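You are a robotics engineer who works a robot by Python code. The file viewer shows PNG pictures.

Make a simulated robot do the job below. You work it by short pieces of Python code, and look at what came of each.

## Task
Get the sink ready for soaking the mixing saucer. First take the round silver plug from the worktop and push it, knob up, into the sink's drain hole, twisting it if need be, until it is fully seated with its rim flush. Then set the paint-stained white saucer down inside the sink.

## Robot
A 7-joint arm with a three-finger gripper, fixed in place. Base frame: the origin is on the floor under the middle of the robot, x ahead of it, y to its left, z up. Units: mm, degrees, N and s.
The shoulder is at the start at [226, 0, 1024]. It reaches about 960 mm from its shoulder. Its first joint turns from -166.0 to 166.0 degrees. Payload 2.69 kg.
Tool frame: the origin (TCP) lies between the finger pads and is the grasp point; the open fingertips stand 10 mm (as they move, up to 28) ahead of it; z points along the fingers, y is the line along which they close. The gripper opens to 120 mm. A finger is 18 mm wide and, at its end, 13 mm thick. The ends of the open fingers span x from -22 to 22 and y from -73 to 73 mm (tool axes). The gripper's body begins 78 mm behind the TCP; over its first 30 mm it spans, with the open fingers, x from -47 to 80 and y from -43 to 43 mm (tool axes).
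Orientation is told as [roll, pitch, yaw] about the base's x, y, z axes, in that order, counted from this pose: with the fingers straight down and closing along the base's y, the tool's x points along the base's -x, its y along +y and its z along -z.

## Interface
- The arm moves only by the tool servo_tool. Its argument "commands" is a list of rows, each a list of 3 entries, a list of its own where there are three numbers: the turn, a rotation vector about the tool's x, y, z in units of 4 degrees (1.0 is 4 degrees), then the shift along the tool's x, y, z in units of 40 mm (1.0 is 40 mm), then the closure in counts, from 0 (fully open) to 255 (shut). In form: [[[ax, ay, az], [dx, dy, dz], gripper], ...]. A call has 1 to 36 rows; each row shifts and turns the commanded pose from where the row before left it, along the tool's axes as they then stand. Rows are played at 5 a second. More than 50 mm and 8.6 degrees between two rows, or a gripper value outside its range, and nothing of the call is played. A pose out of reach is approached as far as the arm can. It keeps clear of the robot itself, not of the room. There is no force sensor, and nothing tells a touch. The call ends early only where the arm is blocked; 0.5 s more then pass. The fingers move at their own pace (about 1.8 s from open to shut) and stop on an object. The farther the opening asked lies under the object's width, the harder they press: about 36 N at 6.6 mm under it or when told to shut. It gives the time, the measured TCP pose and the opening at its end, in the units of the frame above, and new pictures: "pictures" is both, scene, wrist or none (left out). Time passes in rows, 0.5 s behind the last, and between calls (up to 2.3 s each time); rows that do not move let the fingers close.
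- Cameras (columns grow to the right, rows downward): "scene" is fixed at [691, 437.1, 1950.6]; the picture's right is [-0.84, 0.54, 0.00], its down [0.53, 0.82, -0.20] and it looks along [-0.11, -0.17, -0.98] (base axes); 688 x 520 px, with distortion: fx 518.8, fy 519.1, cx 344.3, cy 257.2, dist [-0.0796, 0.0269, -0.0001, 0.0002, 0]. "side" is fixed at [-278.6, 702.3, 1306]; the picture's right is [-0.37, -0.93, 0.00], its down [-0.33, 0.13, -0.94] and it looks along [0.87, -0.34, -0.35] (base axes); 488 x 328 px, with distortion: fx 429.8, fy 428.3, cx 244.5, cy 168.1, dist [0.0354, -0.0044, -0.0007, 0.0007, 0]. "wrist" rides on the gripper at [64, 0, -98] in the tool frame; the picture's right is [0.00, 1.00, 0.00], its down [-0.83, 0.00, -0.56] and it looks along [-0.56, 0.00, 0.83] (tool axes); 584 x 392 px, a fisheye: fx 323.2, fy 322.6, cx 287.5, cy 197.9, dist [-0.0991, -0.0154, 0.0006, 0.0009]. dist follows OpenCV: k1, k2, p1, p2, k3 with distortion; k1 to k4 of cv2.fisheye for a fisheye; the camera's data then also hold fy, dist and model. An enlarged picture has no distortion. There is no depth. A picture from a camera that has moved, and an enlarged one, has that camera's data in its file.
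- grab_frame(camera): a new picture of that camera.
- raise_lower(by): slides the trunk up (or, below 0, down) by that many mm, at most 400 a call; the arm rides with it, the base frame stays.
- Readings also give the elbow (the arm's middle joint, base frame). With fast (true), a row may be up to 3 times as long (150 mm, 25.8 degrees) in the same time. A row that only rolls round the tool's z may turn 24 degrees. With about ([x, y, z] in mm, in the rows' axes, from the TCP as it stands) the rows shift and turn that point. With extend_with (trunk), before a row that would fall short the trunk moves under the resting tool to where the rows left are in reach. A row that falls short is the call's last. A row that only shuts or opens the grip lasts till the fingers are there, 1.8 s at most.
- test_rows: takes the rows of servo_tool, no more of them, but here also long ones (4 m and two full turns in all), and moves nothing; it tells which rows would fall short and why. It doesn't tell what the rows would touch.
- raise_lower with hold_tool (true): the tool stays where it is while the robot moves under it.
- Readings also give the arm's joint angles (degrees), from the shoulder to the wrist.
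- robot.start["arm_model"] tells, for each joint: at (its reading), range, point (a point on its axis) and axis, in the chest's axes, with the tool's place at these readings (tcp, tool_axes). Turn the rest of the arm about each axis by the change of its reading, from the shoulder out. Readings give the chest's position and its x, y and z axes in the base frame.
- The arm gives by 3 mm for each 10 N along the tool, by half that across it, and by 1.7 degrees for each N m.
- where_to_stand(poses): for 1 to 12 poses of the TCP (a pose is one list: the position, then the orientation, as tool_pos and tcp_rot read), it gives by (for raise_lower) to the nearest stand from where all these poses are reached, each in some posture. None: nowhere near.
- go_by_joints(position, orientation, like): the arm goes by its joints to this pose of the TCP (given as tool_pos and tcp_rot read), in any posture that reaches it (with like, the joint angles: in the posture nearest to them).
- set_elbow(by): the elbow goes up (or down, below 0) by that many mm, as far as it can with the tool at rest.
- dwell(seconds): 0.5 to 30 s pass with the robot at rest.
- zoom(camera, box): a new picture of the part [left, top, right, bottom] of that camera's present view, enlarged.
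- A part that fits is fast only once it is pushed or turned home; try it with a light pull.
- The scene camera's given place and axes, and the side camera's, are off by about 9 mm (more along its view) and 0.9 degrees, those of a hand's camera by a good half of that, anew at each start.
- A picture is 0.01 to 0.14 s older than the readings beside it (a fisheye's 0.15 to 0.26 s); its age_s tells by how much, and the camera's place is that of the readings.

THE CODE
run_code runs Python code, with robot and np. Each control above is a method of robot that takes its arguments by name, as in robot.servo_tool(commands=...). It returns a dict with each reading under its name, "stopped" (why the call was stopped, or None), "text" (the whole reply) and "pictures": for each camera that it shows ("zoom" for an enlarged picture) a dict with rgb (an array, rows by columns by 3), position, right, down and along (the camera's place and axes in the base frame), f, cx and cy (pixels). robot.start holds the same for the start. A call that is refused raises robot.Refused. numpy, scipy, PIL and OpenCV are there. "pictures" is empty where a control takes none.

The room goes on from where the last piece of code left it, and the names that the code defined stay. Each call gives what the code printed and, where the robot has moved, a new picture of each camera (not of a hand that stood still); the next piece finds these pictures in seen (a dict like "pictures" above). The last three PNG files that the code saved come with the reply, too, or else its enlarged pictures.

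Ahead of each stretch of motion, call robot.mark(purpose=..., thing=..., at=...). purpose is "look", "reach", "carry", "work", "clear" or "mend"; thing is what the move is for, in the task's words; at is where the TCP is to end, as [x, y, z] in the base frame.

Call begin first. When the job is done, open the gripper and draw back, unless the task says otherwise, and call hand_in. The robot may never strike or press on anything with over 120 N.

Request:
begin()

```text
The code runs in /workdir/runs/start0.
clock: 0.0
tool_pos: [483.1, 116.3, 1182.1]
tcp_rot: [-0.1, 0.1, 0.1]
grip_width: 120.1
joint angles: [47.4, 122.7, -43.5, 107.0, -39.7, 115.2, -94.0]
elbow: [439.3, -196.1, 1239.0]
trunk travel left (down, up): [-601.0, 13.0]
chest position: [126.8, -0.2, 1022.9]
chest axes: [[1.0, 0.0, 0.0], [0.0, 1.0, 0.0], [0.0, 0.0, 1.0]]
at 0 s; pictures: scene, wrist, side
```

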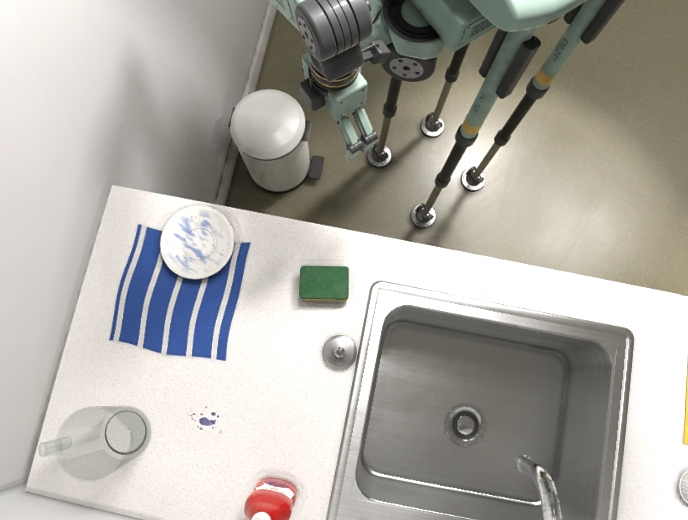

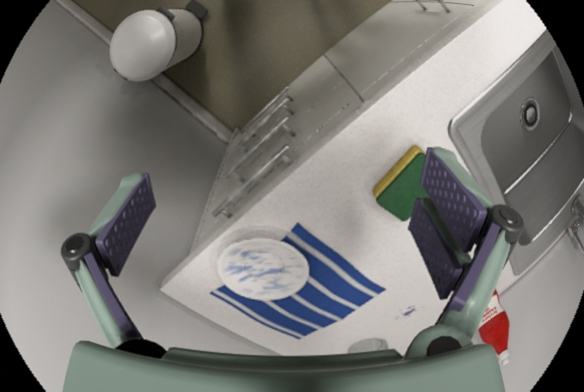

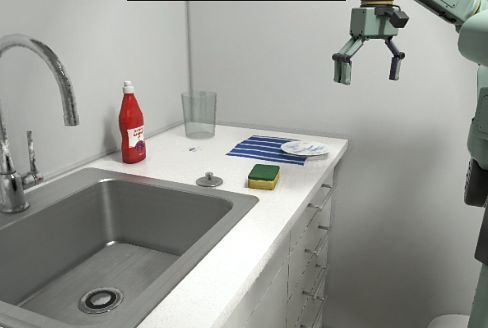

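```python
import numpy as np, cv2
from PIL import Image
s=robot.start
for k,v in s.items():
    if k!='pictures': print(k, v)
for c,p in s['pictures'].items():
    print(c,{k:(v if k!='rgb' else v.shape) for k,v in p.items()})
Z={}
Z['plug']=robot.zoom(camera='scene',box=[290,310,390,390])['pictures']['zoom']
Z['drain']=robot.zoom(camera='scene',box=[415,385,515,465])['pictures']['zoom']
Z['saucer']=robot.zoom(camera='scene',box=[135,190,265,295])['pictures']['zoom']
for k,p in Z.items(): print(k,{k:(v if k!='rgb' else v.shape) for k,v in p.items()})
```

```text
stopped None
text clock: 0.0
tool_pos: [483.1, 116.3, 1182.1]
tcp_rot: [-0.1, 0.1, 0.1]
grip_width: 120.1
joint angles: [47.4, 122.7, -43.5, 107.0, -39.7, 115.2, -94.0]
elbow: [439.3, -196.1, 1239.0]
trunk travel left (down, up): [-601.0, 13.0]
chest position: [126.8, -0.2, 1022.9]
chest axes: [[1.0, 0.0, 0.0], [0.0, 1.0, 0.0], [0.0, 0.0, 1.0]]
clock 0.0
tool_pos [483.1, 116.3, 1182.1]
tcp_rot [-0.1, 0.1, 0.1]
grip_width 120.1
joint angles [47.4, 122.7, -43.5, 107.0, -39.7, 115.2, -94.0]
elbow [439.3, -196.1, 1239.0]
trunk travel left (down, up) [-601.0, 13.0]
chest position [126.8, -0.2, 1022.9]
chest axes [[1.0, 0.0, 0.0], [0.0, 1.0, 0.0], [0.0, 0.0, 1.0]]
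arm_model {'at': [47.44, 122.75, -43.49, 107.0, -39.7, 115.16, -94.04], 'range': [[-164.0, 164.0], [-66.0, 124.0], [-147.0, 147.0], [2.0, 147.0], [-164.0, 164.0], [-115.0, 115.0], [-172.0, 172.0]], 'point': [[100.0, 0.0, 100.0], [100.0, 0.0, 0.0], [161.4, -66.9, 58.4], [313.3, -196.4, 216.3], [342.4, -105.5, 289.8], [358.2, 115.5, 393.9], [358.2, 115.5, 323.9]], 'axis': [[0.0, 0.0, -1.0], [-0.7365, -0.6764, 0.0], [0.5689, -0.6195, 0.5409], [-0.7862, -0.2166, 0.5788], [0.0645, 0.9027, 0.4254], [-0.9975, 0.0708, 0.0009], [-0.0009, 0.0003, -1.0]], 'slides': [False, False, False, False, False, False, False], 'tcp': [358.0, 115.5, 158.5], 'tool_axes': [[-1.0, 0.0004, 0.0009], [0.0004, 1.0, 0.0003], [-0.0009, 0.0003, -1.0]]}
scene {'position': array([ 691. ,  437.1, 1950.6]), 'right': array([-0.8391,  0.544 ,  0.    ]), 'down': array([ 0.5332,  0.8224, -0.1985]), 'along': array([-0.108 , -0.1666, -0.9801]), 'f': 518.8, 'cx': 344.3, 'cy': 257.2, 'fy': 519.1, 'dist': array([-0.0796,  0.0269, -0.0001,  0.0002,  0.    ]), 'model': 'radial', 'age_s': 0.107, 'rgb': (520, 688, 3)}
wrist {'position': array([ 419. ,  114.9, 1279.6]), 'right': array([-4.3e-03,  1.0e+00,  5.0e-04]), 'down': array([0.8316, 0.0034, 0.5554]), 'along': array([ 0.5554,  0.0028, -0.8316]), 'f': 323.2, 'cx': 287.5, 'cy': 197.9, 'fy': 322.6, 'dist': array([-0.0991, -0.0154,  0.0006,  0.0009]), 'model': 'fisheye', 'age_s': 0.254, 'rgb': (392, 584, 3)}
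side {'position': array([-278.6,  702.3, 1306. ]), 'right': array([-0.3665, -0.9304,  0.    ]), 'down': array([-0.3268,  0.1287, -0.9363]), 'along': array([ 0.8712, -0.3431, -0.3512]), 'f': 429.8, 'cx': 244.5, 'cy': 168.1, 'fy': 428.3, 'dist': array([ 0.0354, -0.0044, -0.0007,  0.0007,  0.    ]), 'model': 'radial', 'age_s': 0.096, 'rgb': (328, 488, 3)}
plug {'position': array([ 691. ,  437.1, 1950.6]), 'right': array([-0.8391,  0.544 ,  0.    ]), 'down': array([ 0.5332,  0.8224, -0.1985]), 'along': array([-0.108 , -0.1666, -0.9801]), 'f': 3316.6, 'cx': 371.5, 'cy': -337.9, 'age_s': 0.107, 'rgb': (516, 688, 3)}
drain {'position': array([ 691. ,  437.1, 1950.6]), 'right': array([-0.8391,  0.544 ,  0.    ]), 'down': array([ 0.5332,  0.8224, -0.1985]), 'along': array([-0.108 , -0.1666, -0.9801]), 'f': 3207.8, 'cx': -414.5, 'cy': -794.7, 'age_s': 0.107, 'rgb': (516, 688, 3)}
saucer {'position': array([ 691. ,  437.1, 1950.6]), 'right': array([-0.8391,  0.544 ,  0.    ]), 'down': array([ 0.5332,  0.8224, -0.1985]), 'along': array([-0.108 , -0.1666, -0.9801]), 'f': 2514.7, 'cx': 1050.9, 'cy': 330.2, 'age_s': 0.107, 'rgb': (516, 688, 3)}
at 0 s; pictures: 002_zoom.png, 003_zoom.png, 004_zoom.png
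```

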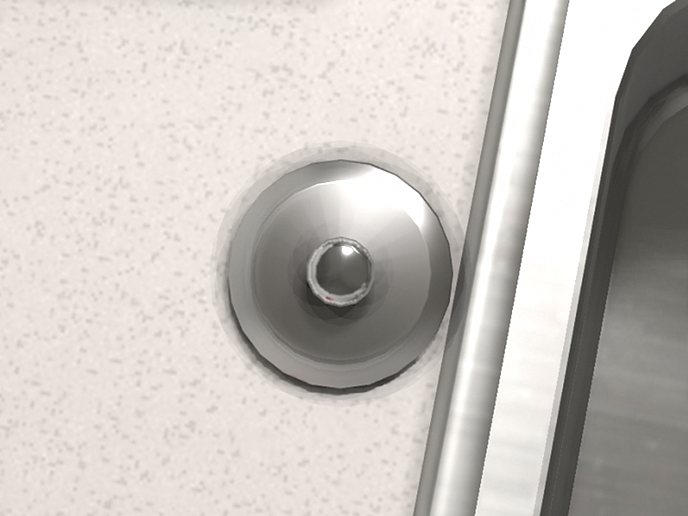

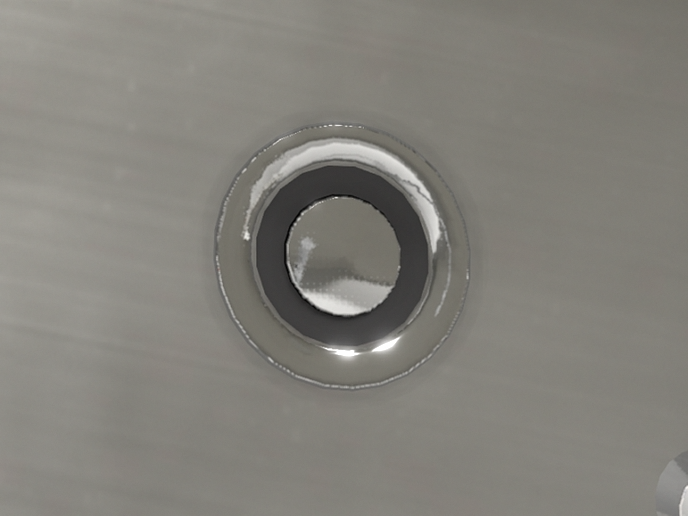

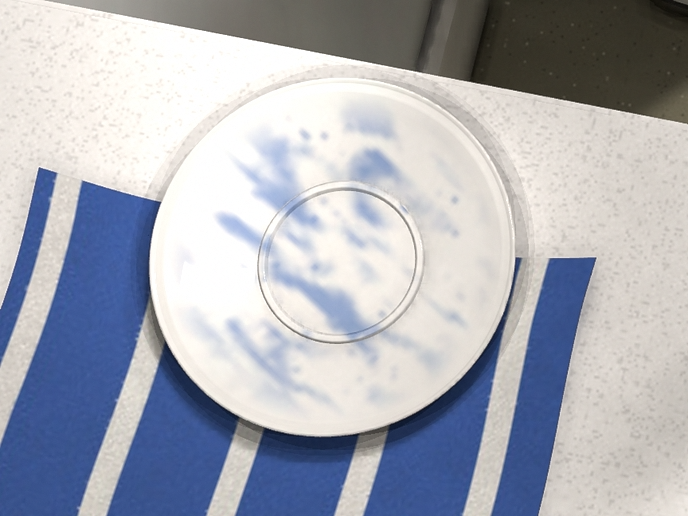

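```python
Z['splug']=robot.zoom(camera='side',box=[180,160,240,200])['pictures']['zoom']
Z['sdrain']=robot.zoom(camera='side',box=[65,275,140,325])['pictures']['zoom']
Z['ssaucer']=robot.zoom(camera='side',box=[270,125,350,175])['pictures']['zoom']
for k,p in Z.items(): print(k,{k:(v if k!='rgb' else v.shape) for k,v in p.items() if k in('f','cx','cy','rgb')})
```

```text
plug {'f': 3316.6, 'cx': 371.5, 'cy': -337.9, 'rgb': (516, 688, 3)}
drain {'f': 3207.8, 'cx': -414.5, 'cy': -794.7, 'rgb': (516, 688, 3)}
saucer {'f': 2514.7, 'cx': 1050.9, 'cy': 330.2, 'rgb': (516, 688, 3)}
splug {'f': 3498.4, 'cx': 524.6, 'cy': 66.5, 'rgb': (327, 488, 3)}
sdrain {'f': 2813.3, 'cx': 1167.8, 'cy': -698.0, 'rgb': (327, 488, 3)}
ssaucer {'f': 2631.0, 'cx': -156.2, 'cy': 274.9, 'rgb': (327, 488, 3)}
at 0 s; pictures: 005_zoom.png, 006_zoom.png, 007_zoom.png
```

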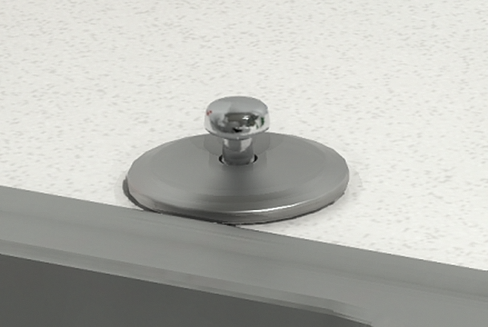

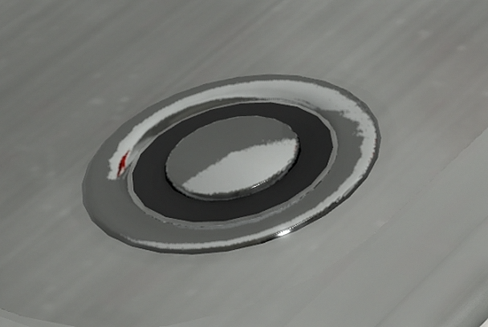

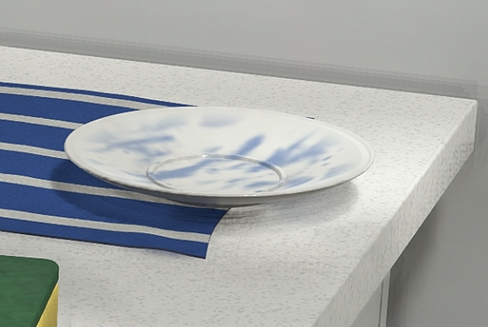

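```python
from scipy.spatial.transform import Rotation as Rot
def ray(p,u,v):
    fx=p['f']; fy=p.get('fy',fx)
    if 'dist' in p and p.get('model') in('radial','fisheye'):
        K=np.array([[fx,0,p['cx']],[0,fy,p['cy']],[0,0,1.]])
        pts=np.array([[[u,v]]],float)
        if p['model']=='fisheye': x,y=cv2.fisheye.undistortPoints(pts,K,np.array(p['dist'],float))[0,0]
        else: x,y=cv2.undistortPoints(pts,K,np.array(p['dist'],float))[0,0]
    else:
        x=(u-p['cx'])/fx;y=(v-p['cy'])/fy
    d=np.array(p['right'])*x+np.array(p['down'])*y+np.array(p['along'])
    return np.array(p['position'],float),d/np.linalg.norm(d)
def proj(p,X):
    X=np.atleast_2d(X)-np.array(p['position'])
    C=np.stack([X@p['right'],X@p['down'],X@p['along']],1)
    fx=p['f']; fy=p.get('fy',fx)
    K=np.array([[fx,0,p['cx']],[0,fy,p['cy']],[0,0,1.]])
    if p.get('model')=='fisheye':
        return cv2.fisheye.projectPoints(C[:,None,:].copy(),np.zeros(3),np.zeros(3),K,np.array(p['dist'],float))[0][:,0]
    d=np.array(p['dist'],float) if p.get('model')=='radial' else np.zeros(5)
    return cv2.projectPoints(C.copy(),np.zeros(3),np.zeros(3),K,d)[0][:,0]
def tri(*rs):
    A=np.zeros((3,3));b=np.zeros(3)
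    for o,d in rs:
        M=np.eye(3)-np.outer(d,d);A+=M;b+=M@o
    X=np.linalg.solve(A,b)
    return X.round(1),[round(float(np.linalg.norm(np.cross(X-o,d))),1) for o,d in rs]
def onz(p,u,v,z):
    o,d=ray(p,u,v);return o+d*(z-o[2])/d[2]
np.set_printoptions(suppress=True,precision=2)
print('knob top',tri(ray(Z['plug'],340,271),ray(Z['splug'],237,106)))
print('plug disc',tri(ray(Z['plug'],341,274),ray(Z['splug'],238,175)))
print('drain',tri(ray(Z['drain'],343,256),ray(Z['sdrain'],231,164)))
print('drain inner',tri(ray(Z['drain'],343,256),ray(Z['sdrain'],233,155)))
print('saucer rim',tri(ray(Z['saucer'],333,257),ray(Z['ssaucer'],219,151)))
print('saucer well',tri(ray(Z['saucer'],341,262),ray(Z['ssaucer'],216,175)))
S=s['pictures']
print('corner',tri(ray(S['scene'],112,186),ray(Z['ssaucer'],477,100)))
print('towel corner',tri(ray(Z['saucer'],596,258),ray(Z['ssaucer'],207,258)))
print('back corner',tri(ray(S['scene'],26,490),ray(S['side'],187,121)))
```

```text
knob top (array([688.9, 416.2, 916. ]), [0.3, 0.3])
plug disc (array([689.1, 416.6, 893.1]), [0.2, 0.2])
drain (array([536.6, 708.2, 723.7]), [0.3, 0.3])
drain inner (array([537. , 707.4, 726.7]), [0.5, 0.5])
saucer rim (array([816.6,  67.4, 903.1]), [2.2, 2.2])
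saucer well (array([816.5,  67.6, 890.7]), [3.0, 3.0])
corner (array([ 917.3, -156.3,  877.1]), [2.9, 2.9])
towel corner (array([723.2, 124.2, 885.9]), [2.6, 2.6])
back corner (array([1366.8,  304.4,  878.9]), [2.8, 2.8])
at 0 s; pictures: none, as the robot has not moved
```

```python
Z['edge']=robot.zoom(camera='scene',box=[500,340,688,520])['pictures']['zoom']
Z['drain2']=robot.zoom(camera='scene',box=[437,402,493,448])['pictures']['zoom']
Z['sdrain2']=robot.zoom(camera='side',box=[74,282,128,318])['pictures']['zoom']
def save(name,rgb,k=2,gamma=1):
    im=(255*(rgb/255.)**gamma).astype(np.uint8)
    Image.fromarray(im).resize((int(im.shape[1]*k),int(im.shape[0]*k)),Image.BICUBIC).save(name)
save('a.png',Z['edge']['rgb'],1);save('b.png',Z['drain2']['rgb'],1.3,.7);save('c.png',Z['sdrain2']['rgb'],2,.7)
```

```text
at 0 s; pictures: a.png, b.png, c.png
```

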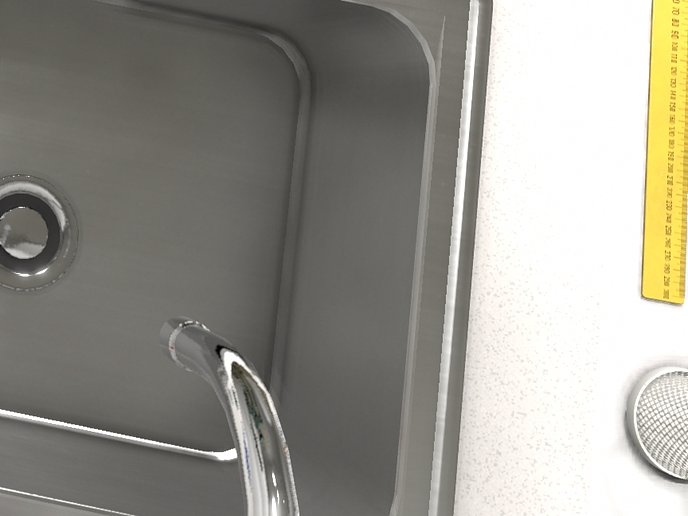

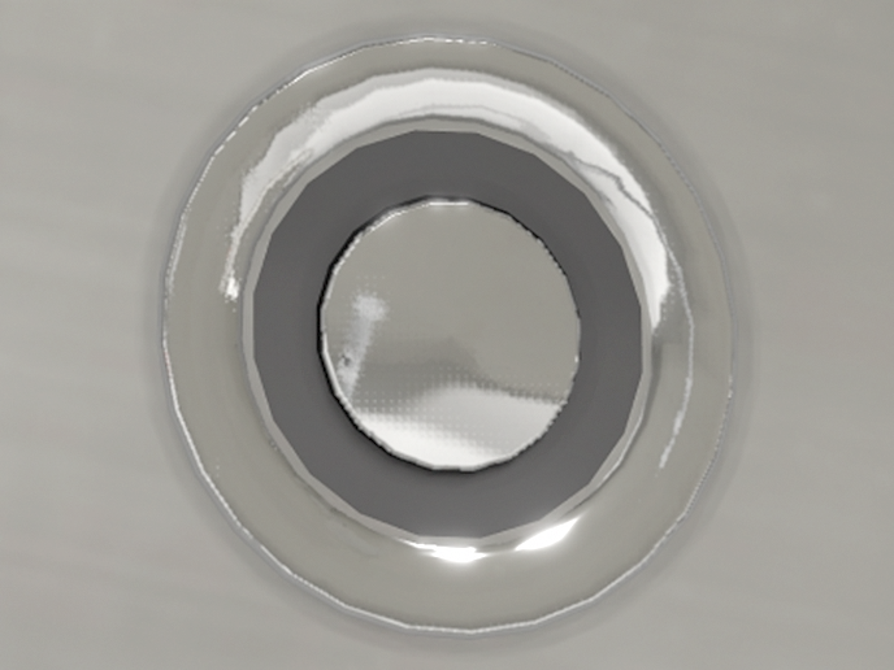

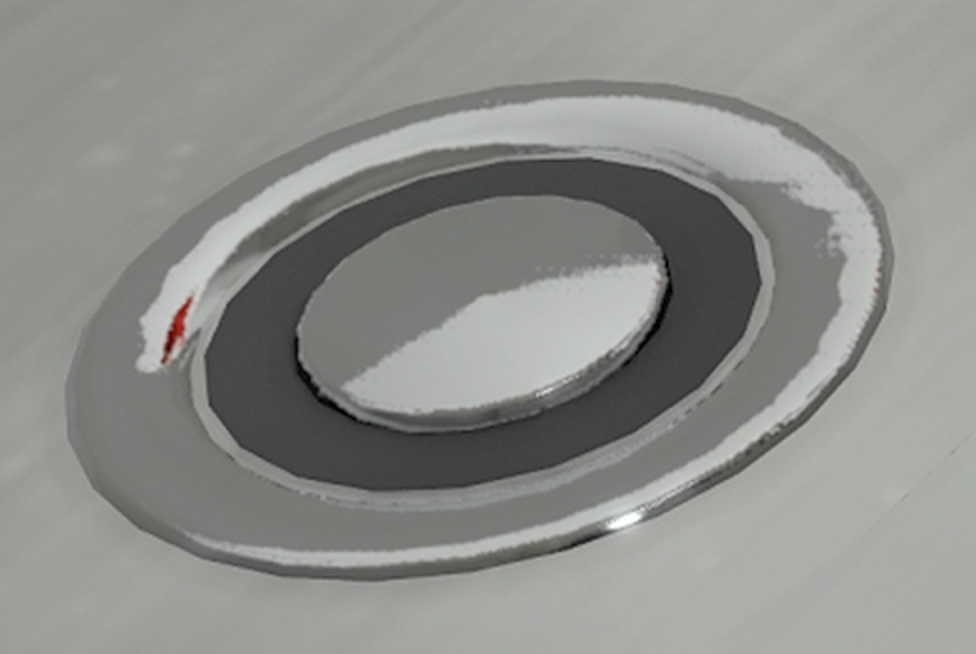

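```python
sc=S['scene'];sd=S['side']
for n,(u,v,z) in dict(rimTL=(373,282,888),rimTR=(634,331,888),rimBL=(327,519,888),inTL=(384,304,888),inTR=(622,346,888),inBL=(354,492,888),flTL=(387,320,724),flTR=(572,350,724),flBL=(364,472,724),flBR=(561,498,724),edge0=(112,186,883),edge1=(687,296,883),sponge=(324,282,915),spTL=(301,266,915),spBR=(349,299,915),spBL=(300,299,915),soap=(272,497,900),glass=(125,430,885)).items():
    print(n,onz(sc,u,v,z))
print('spout',tri(ray(sc,523,464),ray(sd,71,124)))
print('sponge top',tri(ray(sc,324,282),ray(sd,264,171)))
print('soap top',tri(ray(sc,261,519),ray(sd,128,83)))
Z['g1']=robot.zoom(camera='scene',box=[290,50,410,170])['pictures']['zoom']
Z['g2']=robot.zoom(camera='side',box=[310,0,430,95])['pictures']['zoom']
Z['w0']=robot.zoom(camera='wrist',box=[0,0,584,392])['pictures']['zoom']
save('a.png',Z['g1']['rgb'],1.3);save('b.png',Z['g2']['rgb'],2);save('c.png',S['wrist']['rgb'],2)
for k in ('g1','g2','w0'): print(k,{k:(v if k!='rgb' else v.shape) for k,v in Z[k].items()})
```

```text
rimTL [552.53 332.74 888.  ]
rimTR [153.45 715.7  888.  ]
rimBL [882.29 670.64 888.  ]
inTL [558.81 383.12 888.  ]
inTR [194.32 725.58 888.  ]
inBL [811.15 656.95 888.  ]
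flTL [553.51 410.12 724.  ]
flTR [225.57 709.66 724.  ]
flBL [787.16 666.92 724.  ]
flBR [446.74 961.77 724.  ]
edge0 [ 914.98 -155.98  883.  ]
edge1 [  5.76 724.3  883.  ]
sponge [639.02 281.6  915.  ]
spTL [660.59 228.52 915.  ]
spBR [615.47 337.9  915.  ]
spBL [697.99 284.47 915.  ]
soap [947.31 577.06 900.  ]
glass [1134.62  313.2   885.  ]
spout (array([ 543. ,  719.1, 1107.6]), [3.4, 3.4])
sponge top (array([640.3, 285. , 920.6]), [2.7, 2.7])
soap top (array([ 926.5,  566.4, 1112.9]), [0.6, 0.6])
g1 {'position': array([ 691. ,  437.1, 1950.6]), 'right': array([-0.84,  0.54,  0.  ]), 'down': array([ 0.53,  0.82, -0.2 ]), 'along': array([-0.11, -0.17, -0.98]), 'f': 2184.8, 'cx': 319.6, 'cy': 883.9, 'age_s': 0.107, 'rgb': (516, 688, 3)}
g2 {'position': array([-278.6,  702.3, 1306. ]), 'right': array([-0.37, -0.93,  0.  ]), 'down': array([-0.33,  0.13, -0.94]), 'along': array([ 0.87, -0.34, -0.35]), 'f': 1488.4, 'cx': -187.3, 'cy': 579.3, 'age_s': 0.096, 'rgb': (327, 488, 3)}
w0 {'position': array([ 419. ,  114.9, 1279.6]), 'right': array([-0.,  1.,  0.]), 'down': array([0.83, 0.  , 0.56]), 'along': array([ 0.56,  0.  , -0.83]), 'f': 136.1, 'cx': 291.8, 'cy': 291.8, 'age_s': 0.254, 'rgb': (584, 584, 3)}
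at 0 s; pictures: a.png, b.png, c.png
```

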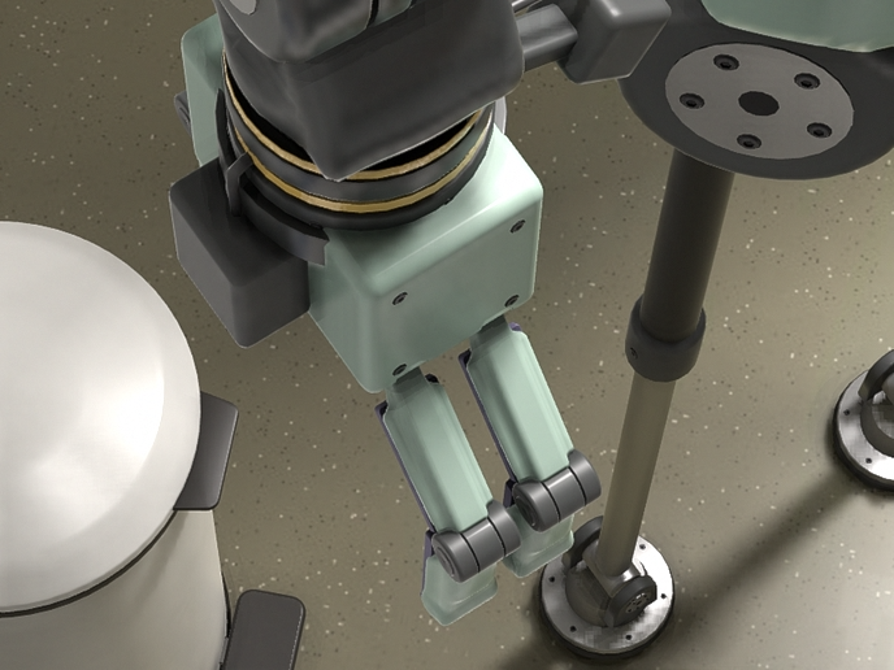

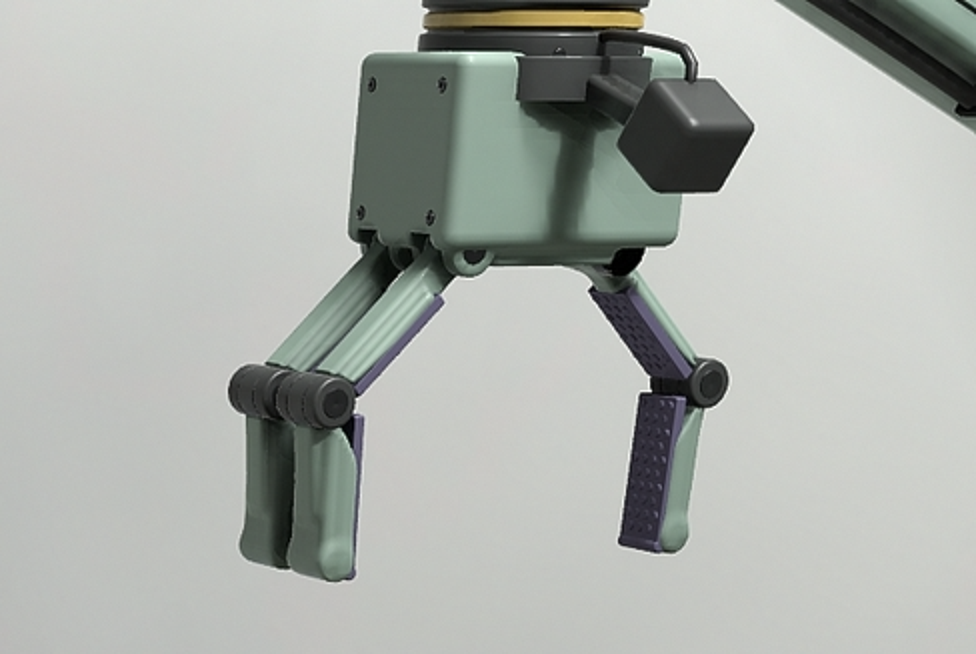

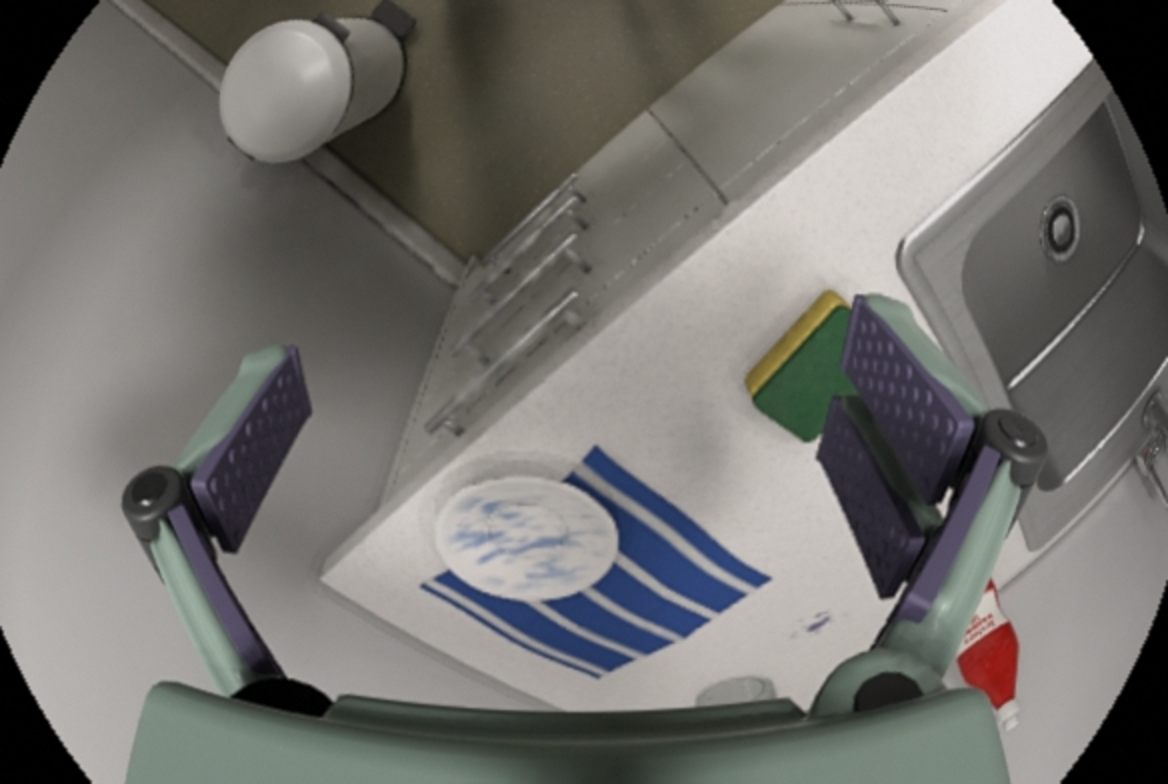

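```python
Z['w_drain']=robot.zoom(camera='wrist',box=[490,75,570,155])['pictures']['zoom']
Z['w_towel']=robot.zoom(camera='wrist',box=[150,200,430,350])['pictures']['zoom']
Z['w_f']=robot.zoom(camera='wrist',box=[360,130,480,250])['pictures']['zoom']
for k in ('w_drain','w_towel','w_f'): print(k,{k:(v if k!='rgb' else v.shape) for k,v in Z[k].items()})
save('a.png',Z['w_drain']['rgb'],1);save('b.png',Z['w_towel']['rgb'],2);save('c.png',Z['w_f']['rgb'],1.5)
```

```text
w_drain {'position': array([ 419. ,  114.9, 1279.6]), 'right': array([-0.,  1.,  0.]), 'down': array([0.83, 0.  , 0.56]), 'along': array([ 0.56,  0.  , -0.83]), 'f': 541.2, 'cx': -422.0, 'cy': 555.8, 'age_s': 0.254, 'rgb': (584, 584, 3)}
w_towel {'position': array([ 419. ,  114.9, 1279.6]), 'right': array([-0.,  1.,  0.]), 'down': array([0.83, 0.  , 0.56]), 'along': array([ 0.56,  0.  , -0.83]), 'f': 542.1, 'cx': 285.2, 'cy': 130.5, 'age_s': 0.254, 'rgb': (584, 584, 3)}
w_f {'position': array([ 419. ,  114.9, 1279.6]), 'right': array([-0.,  1.,  0.]), 'down': array([0.83, 0.  , 0.56]), 'along': array([ 0.56,  0.  , -0.83]), 'f': 1154.4, 'cx': -265.2, 'cy': 328.1, 'age_s': 0.254, 'rgb': (584, 584, 3)}
at 0 s; pictures: a.png, b.png, c.png
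```

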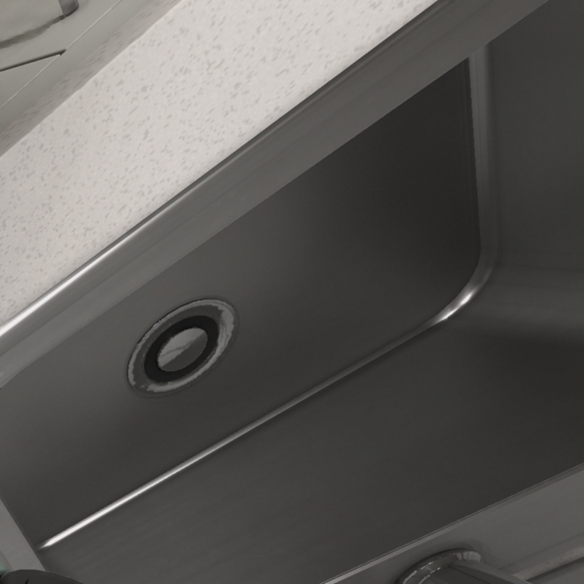

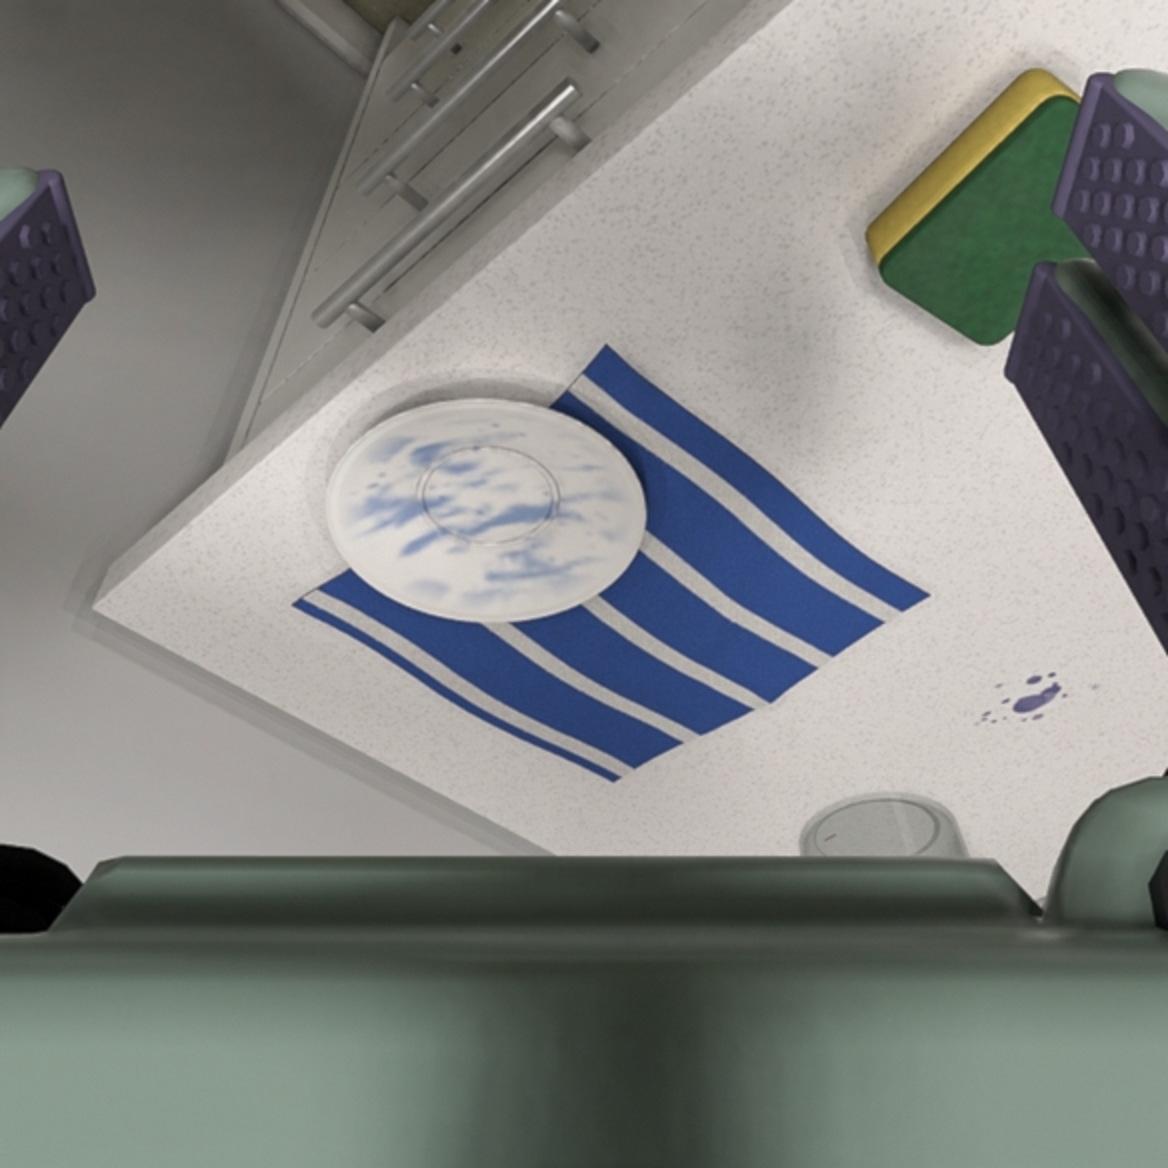

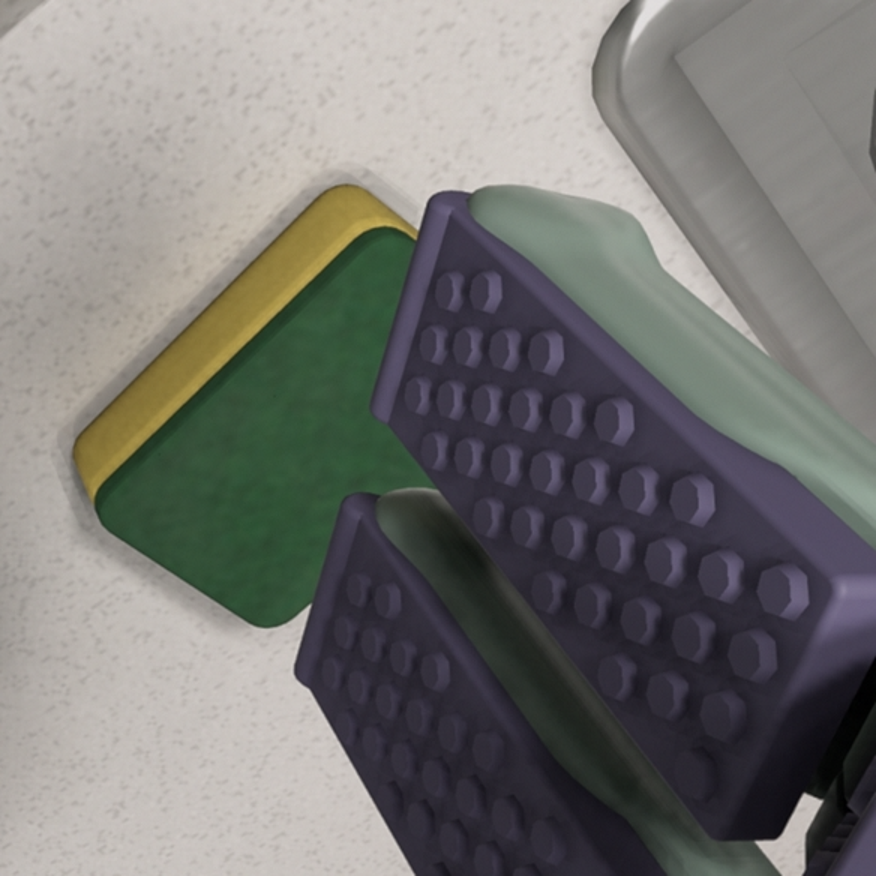

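```python
Z['sc_towel']=robot.zoom(camera='scene',box=[85,175,375,440])['pictures']['zoom']
Z['sd_towel']=robot.zoom(camera='side',box=[175,115,355,205])['pictures']['zoom']
for k in ('sc_towel','sd_towel'): print(k,{k:(v if k!='rgb' else v.shape) for k,v in Z[k].items()})
save('a.png',Z['sc_towel']['rgb'],2);save('b.png',Z['sd_towel']['rgb'],2.5)
```

```text
sc_towel {'position': array([ 691. ,  437.1, 1950.6]), 'right': array([-0.84,  0.54,  0.  ]), 'down': array([ 0.53,  0.82, -0.2 ]), 'along': array([-0.11, -0.17, -0.98]), 'f': 984.9, 'cx': 567.6, 'cy': 159.2, 'age_s': 0.107, 'rgb': (516, 688, 3)}
sd_towel {'position': array([-278.6,  702.3, 1306. ]), 'right': array([-0.37, -0.93,  0.  ]), 'down': array([-0.33,  0.13, -0.94]), 'along': array([ 0.87, -0.34, -0.35]), 'f': 1167.2, 'cx': 188.5, 'cy': 185.7, 'age_s': 0.096, 'rgb': (327, 488, 3)}
at 0 s; pictures: a.png, b.png
```

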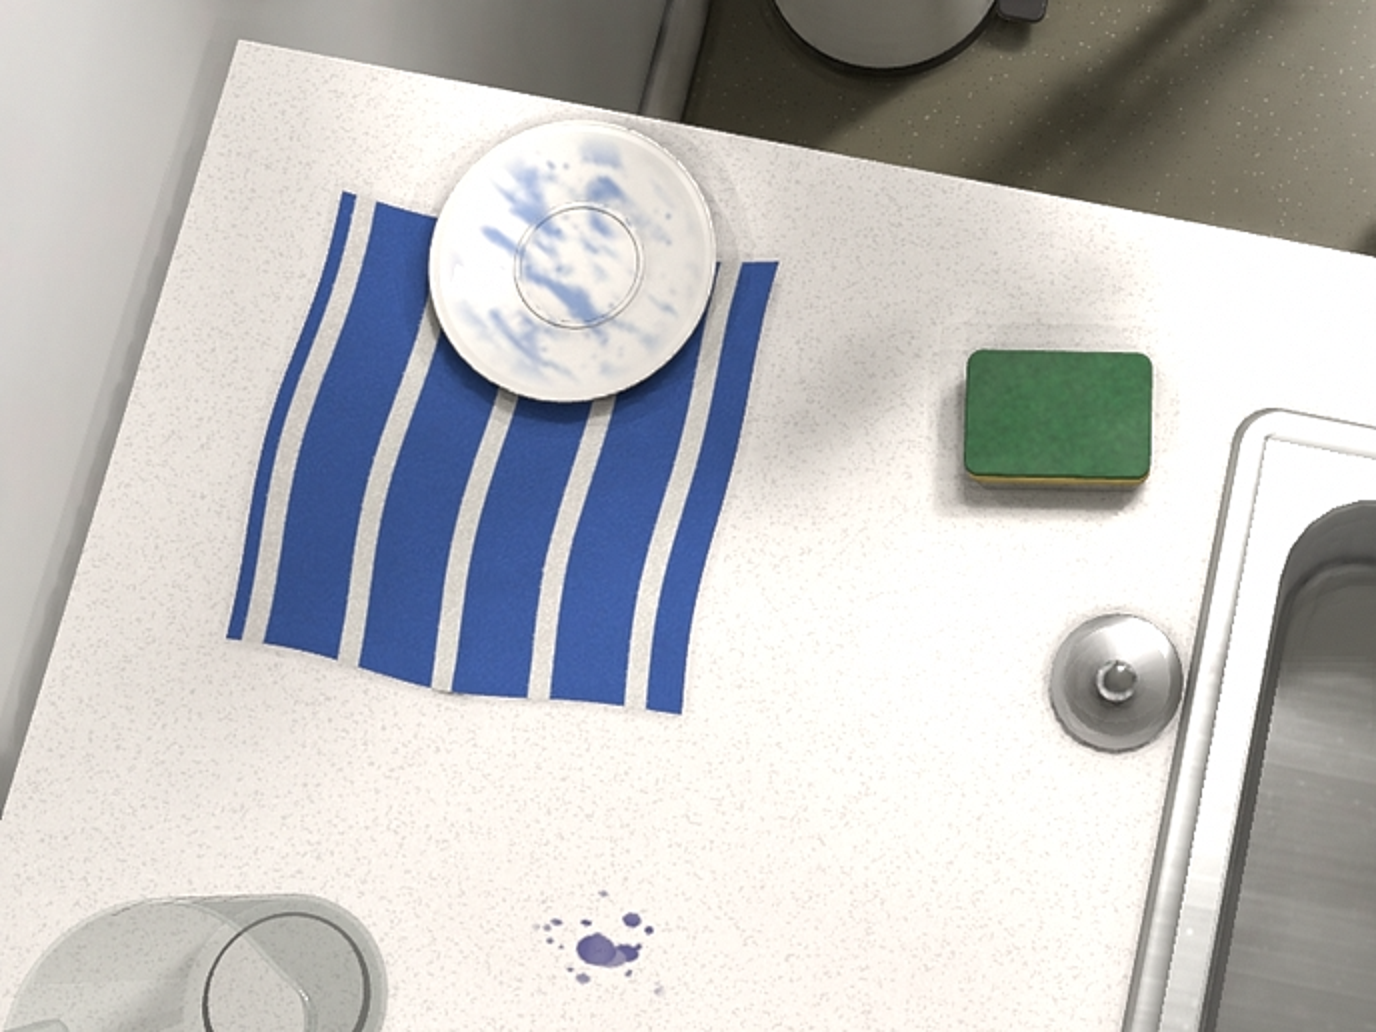

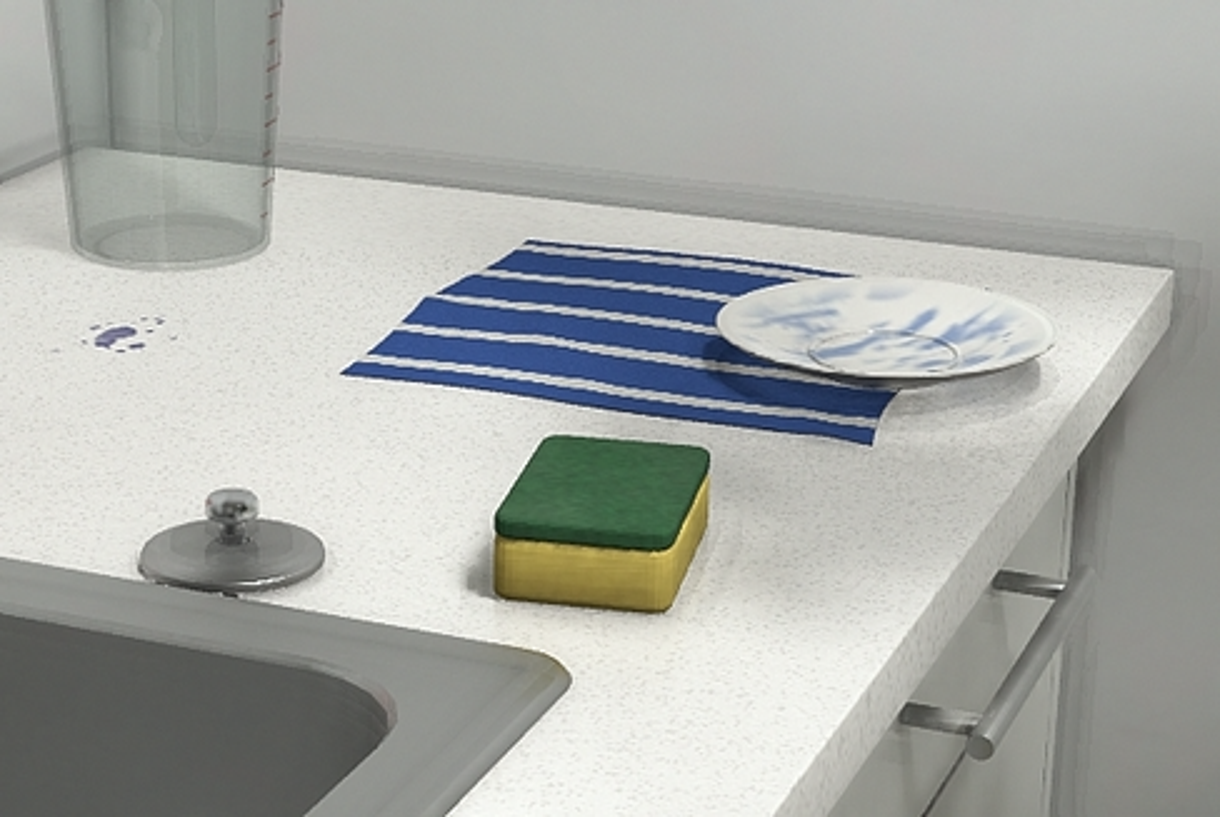

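```python
from scipy.optimize import least_squares
R0=np.diag([-1.,1,-1])
def rpy2R(r): return Rot.from_euler('xyz',r,degrees=True).as_matrix()@R0
def R2rpy(R): return Rot.from_matrix(R@R0.T).as_euler('xyz',degrees=True)
def pose(r): return np.array(r['tool_pos'],float),rpy2R(r['tcp_rot'])
OBS=[] # pic,cam,name,u,v,sig(mm at the point)
def ob(p,cam,name,u,v,k=1,sig=0.5):
    OBS.append((p,cam,name,(u+.5)/k-.5,(v+.5)/k-.5,sig))
FIX={}
p0,Rs0=pose(s)
def fix(name,t,P=None):
    p,R=P if P else (p0,Rs0); FIX[name]=p+R@np.array(t,float)
for n,a,b,c in [('corner',(239,40),(1172,269),(94,607)),('t1',(778,261),(873,445),(607,344)),('t2',(682,714),(340,373),(931,595)),('t3',(226,637),(527,239),(613,782)),('t4',(343,191),None,(291,604)),('stain',(632,919),(136,346),(1035,680)),('swell',(578,265),(883,352),(489,495))]:
    ob(Z['sc_towel'],'scene',n,*a,2,.7);ob(Z['w_towel'],'wrist',n,*c,2,.7)
    if b: ob(Z['sd_towel'],'side',n,*b,2.5,.8)
ob(Z['drain'],'scene','drain',343,256);ob(Z['sdrain'],'side','drain',231.5,163);ob(Z['w_drain'],'wrist','drain',183,348,1,1)
ob(Z['plug'],'scene','knob',340,272);ob(Z['splug'],'side','knob',237.5,117)
fix('th+',(9,-60,10));fix('th-',(-9,-60,10));fix('f22',(22,60,10));fix('f4',(4,60,10));fix('f-4',(-4,60,10));fix('f-22',(-22,60,10))
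fix('fo-',(-13,68,9));fix('fo+',(13,68,9))
ob(Z['w_towel'],'wrist','th+',60,173,2,.8);ob(Z['w_towel'],'wrist','th-',94,295,2,.8)
for n,u,v in [('f22',430,197),('f4',372,412),('f-4',343,498),('f-22',296,675)]: ob(Z['w_f'],'wrist',n,u,v,1.5,.8)
ob(Z['g2'],'side','th-',620,544,2,1);ob(Z['g2'],'side','th+',659,552,2,1);ob(Z['g2'],'side','f22',355,578,2,1)
ob(Z['g1'],'scene','fo-',462,612,1.3,2.5);ob(Z['g1'],'scene','fo+',545,562,1.3,2.5)
CAL={c:np.zeros(6) for c in('scene','side','wrist')}
def cor(p,cam,c=None):
    c=CAL[cam] if c is None else c
    A=np.stack([p['right'],p['down'],p['along']],1)
    u_,_,vt=np.linalg.svd(A);A=u_@vt
    B=A@Rot.from_rotvec(np.radians(c[3:])).as_matrix()
    q=dict(p);q['position']=np.array(p['position'])+A@c[:3];q['right'],q['down'],q['along']=B.T
    return q
PT={}
FLAT=['corner','stain','t1','t2','t3','t4']
def ba(verbose=True):
    names=sorted({o[2] for o in OBS}-set(FIX))
    X0=[tri(*[ray(cor(o[0],o[1]),o[3],o[4]) for o in OBS if o[2]==n])[0] for n in names]
    cams=list(CAL)
    def res(x):
        C={c:x[6*i:6*i+6] for i,c in enumerate(cams)}
        P=dict(FIX);P.update({n:x[18+3*i:21+3*i] for i,n in enumerate(names)})
        r=[]
        for p,cam,n,u,v,sg in OBS:
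            q=cor(p,cam,C[cam]);o,d=ray(q,u,v)
            e=P[n]-o;e=e-d*(e@d);r+=list(e/sg)
        for c in cams:
            k=.55 if c=='wrist' else 1
            r+=list(C[c]/(k*np.array([4.5,4.5,8,.55,.55,.55])))
        zs=np.array([P[n][2]-(1 if n[0]=='t' else 0) for n in FLAT]);r+=list((zs-zs.mean())/1.)
        return np.array(r)
    x0=np.concatenate([CAL[c] for c in cams]+X0)
    o=least_squares(res,x0,loss='soft_l1',f_scale=2)
    cov=np.linalg.inv(o.jac.T@o.jac);sd_=np.sqrt(np.diag(cov))
    for i,c in enumerate(cams): CAL[c]=o.x[6*i:6*i+6];print(c,CAL[c],sd_[6*i:6*i+6])
    for i,n in enumerate(names): PT[n]=o.x[18+3*i:21+3*i];print(n,PT[n],sd_[18+3*i:21+3*i])
    r=res(o.x)
    if verbose: print([(b[1][:2],b[2],round(float(np.linalg.norm(r[3*i:3*i+3])*b[5]),1)) for i,b in enumerate(OBS)])
ba()
AM=s['arm_model']
def fk(q,chest):
    R=np.eye(3);t=np.zeros(3);pts=[];axs=[]
    for i in range(7):
        a=np.array(AM['axis'][i],float);a/=np.linalg.norm(a);c=np.array(AM['point'][i],float)
        pts.append(R@c+t+chest);axs.append(R@a)
        Ri=Rot.from_rotvec(a*np.radians(q[i]-AM['at'][i])).as_matrix()
        t=t+R@(c-Ri@c);R=R@Ri
    return R@np.array(AM['tcp'])+t+chest,R@np.array(AM['tool_axes']).T,np.array(pts),np.array(axs)
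print(fk(s['joint angles'],np.array(s['chest position']))[:3])
```

```text
scene [ 3.15 -1.5  22.8   0.15  0.6   0.48] [3.51 3.32 5.07 0.21 0.23 0.19]
side [ 0.42 -2.76 -3.4   0.57  0.21 -0.3 ] [3.   2.78 6.16 0.18 0.17 0.15]
wrist [ 1.93 -2.92 -9.84  0.16  0.08 -0.2 ] [0.63 0.55 0.77 0.18 0.18 0.15]
corner [ 882.12 -131.76  910.01] [3.9  2.61 2.91]
drain [528.   701.48 740.7 ] [2.51 4.05 3.87]
knob [674.41 416.16 931.51] [2.16 2.22 2.31]
stain [938.56 380.08 910.49] [3.89 2.49 2.94]
swell [791.56  80.36 917.12] [2.98 1.45 2.69]
t1 [703.19 134.43 911.05] [2.32 1.23 2.63]
t2 [866.6  308.05 911.4 ] [3.36 1.99 2.81]
t3 [1039.68  147.38  911.36] [4.81 1.99 3.07]
t4 [876.38 -26.2  911.47] [3.71 2.07 2.92]
[('sc', 'corner', 0.2), ('wr', 'corner', 0.3), ('si', 'corner', 0.3), ('sc', 't1', 0.4), ('wr', 't1', 0.4), ('si', 't1', 0.4), ('sc', 't2', 0.2), ('wr', 't2', 0.2), ('si', 't2', 0.1), ('sc', 't3', 0.1), ('wr', 't3', 0.2), ('si', 't3', 0.2), ('sc', 't4', 0.3), ('wr', 't4', 0.3), ('sc', 'stain', 0.2), ('wr', 'stain', 0.3), ('si', 'stain', 0.2), ('sc', 'swell', 0.6), ('wr', 'swell', 1.2), ('si', 'swell', 0.9), ('sc', 'drain', 0.2), ('si', 'drain', 0.1), ('wr', 'drain', 0.6), ('sc', 'knob', 0.1), ('si', 'knob', 0.1), ('wr', 'th+', 0.3), ('wr', 'th-', 0.3), ('wr', 'f22', 0.3), ('wr', 'f4', 0.1), ('wr', 'f-4', 0.2), ('wr', 'f-22', 0.2), ('si', 'th-', 0.4), ('si', 'th+', 0.7), ('si', 'f22', 0.8), ('sc', 'fo-', 2.2), ('sc', 'fo+', 2.3)]
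(array([ 484.83,  115.21, 1181.28]), array([[-1.,  0., -0.],
       [ 0.,  1.,  0.],
       [ 0.,  0., -1.]]), array([[ 226.8 ,   -0.2 , 1122.9 ],
       [ 226.8 ,   -0.2 , 1022.9 ],
       [ 288.28,  -67.09, 1081.22],
       [ 440.37, -196.59, 1238.94],
       [ 469.47, -105.71, 1312.47],
       [ 485.21,  115.24, 1416.68],
       [ 485.15,  115.23, 1346.68]]))
at 0 s; pictures: none, as the robot has not moved
```

```python
from scipy.spatial.transform import Slerp
from scipy.interpolate import CubicSpline, PchipInterpolator
def ori(yaw,tilt): # fingers lean outward (along yaw) by tilt from straight down
    return Rot.from_euler('z',yaw,degrees=True).as_matrix()@Rot.from_euler('y',-tilt,degrees=True).as_matrix()@R0
CMD=[p0.copy(),Rs0.copy(),0]
def plan(wps,vmax=42,wmax=7.5,start=None,nmin=2,ease=True):
    """wps: list of (pos,R,grip); smooth path through them -> list of poses"""
    st=start or CMD
    P=np.array([st[0]]+[w[0] for w in wps],float);Rs=Rot.from_matrix([st[1]]+[w[1] for w in wps]);G=np.array([st[2]]+[w[2] for w in wps],float)
    d=np.maximum(np.linalg.norm(np.diff(P,axis=0),axis=1)/vmax,np.degrees((Rs[:-1].inv()*Rs[1:]).magnitude())/wmax)+1e-3
    t=np.r_[0,np.cumsum(d)]
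    cs=PchipInterpolator(t,P) if len(t)>2 else (lambda x:np.array([np.interp(x,t,P[:,i]) for i in range(3)]).T)
    sl=Slerp(t,Rs)
    n=max(nmin,int(np.ceil(t[-1])))
    while True:
        w=np.ones(n)
        if ease:
            for i in range(n): w[i]=min(1,(i+.7)/2.2,(n-i-.4)/3.)
        tt=np.clip(np.r_[0,np.cumsum(w)]/w.sum()*t[-1],0,t[-1])
        pp=cs(tt);rr=sl(tt)
        if np.linalg.norm(np.diff(pp,axis=0),axis=1).max()<=min(49,vmax*1.12) and np.degrees((rr[:-1].inv()*rr[1:]).magnitude()).max()<=min(8.4,wmax*1.1): break
        n+=1
    gg=np.interp(tt,t,G)
    return [(pp[i],rr[i].as_matrix(),int(round(gg[i]))) for i in range(1,n+1)]
def rows(poses,start=None):
    p,R=(start or CMD)[:2];out=[]
    for q,Q,g in poses:
        out.append([[round(float(x),5) for x in np.degrees(Rot.from_matrix(R.T@Q).as_rotvec())/4],[round(float(x),5) for x in R.T@(q-p)/40],int(g)]);p,R=q,Q
    return out
LAST=s
def go(poses,pictures=None):
    global LAST
    kw={'pictures':pictures} if pictures else {}
    r=robot.servo_tool(commands=rows(poses),**kw);LAST=r
    CMD[0],CMD[1],CMD[2]=np.array(poses[-1][0],float),poses[-1][1],poses[-1][2]
    p,R=pose(r)
    print(r['text']);print('rows',len(poses),'stopped',r['stopped'],'err',p-CMD[0],np.degrees(Rot.from_matrix(R@CMD[1].T).as_rotvec()))
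    return r
TILT=15
Rp=ori(45,TILT)
K=PT['knob']
pre=K-Rp[:,2]*22+np.array([0,0,75])-Rp[:,2]*15
print(pre,R2rpy(Rp))
P1=plan([(pre,Rp,150)])
print(len(P1));print(robot.test_rows(commands=rows(P1))['text'])
Rd=ori(66,TILT);D=PT['drain']
kd=D+[0,0,22]-Rd[:,2]*22
allp=[(pre,Rp,150),(K-Rp[:,2]*22,Rp,150),(K-Rp[:,2]*22+[0,0,40],Rp,150),(np.array([570,540,960.]),ori(55,TILT),150),(kd+[0,-30,50],Rd,150),(kd,Rd,150),(kd-[0,0,12],Rd,150)]
print(robot.test_rows(commands=rows(allp))['text'])
```

```text
[ 667.63  409.39 1042.25] [ -0. -15.  45.]
11
every row is in reach
every row is in reach
at 0 s; pictures: scene, wrist, side
```

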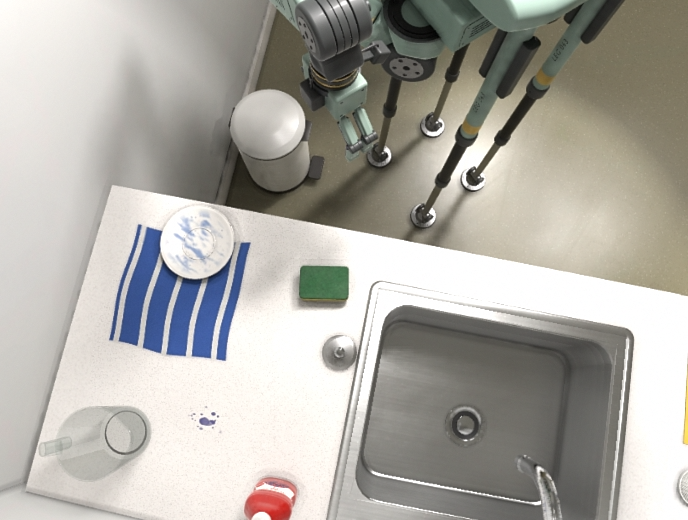

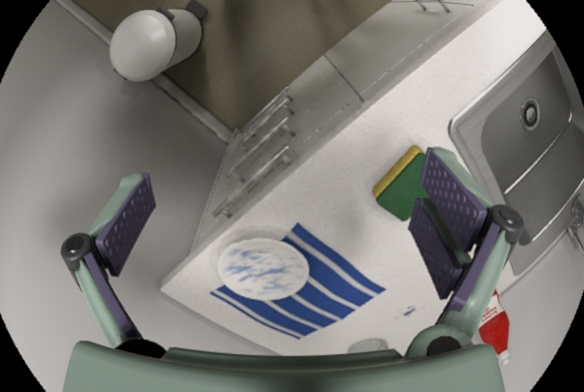

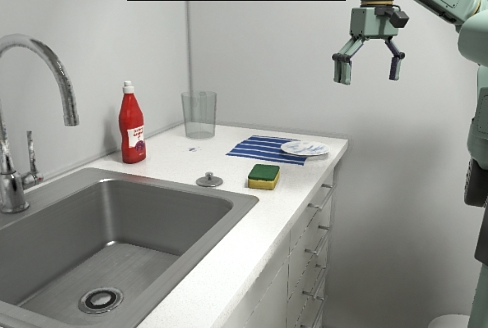

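```python
pre=K-Rp[:,2]*22+np.array([0,0,50])-Rp[:,2]*15
robot.mark(purpose='reach',thing='round silver plug',at=[float(x) for x in (K-Rp[:,2]*22).round()])
r1=go(plan([(pre,Rp,150)]))
```

```text
clock: 3.0
tool_pos: [669.5, 408.9, 1017.7]
tcp_rot: [0.0, -15.1, 45.0]
grip_width: 49.4
joint angles: [2.4, 110.3, -79.0, 83.3, -80.3, 90.8, -141.1]
elbow: [564.9, 23.1, 1153.1]
joints allow a turn about the tool's z of: [310.0, -30.0]
trunk travel left (down, up): [-601.0, 13.0]
chest position: [126.8, -0.2, 1023.1]
chest axes: [[1.0, 0.0, 0.0001], [0.0, 1.0, 0.0], [-0.0001, 0.0, 1.0]]
rows 11 stopped None err [ 1.87 -0.49  0.45] [ 0.07 -0.07 -0.  ]
at 3 s; pictures: scene, wrist, side
```

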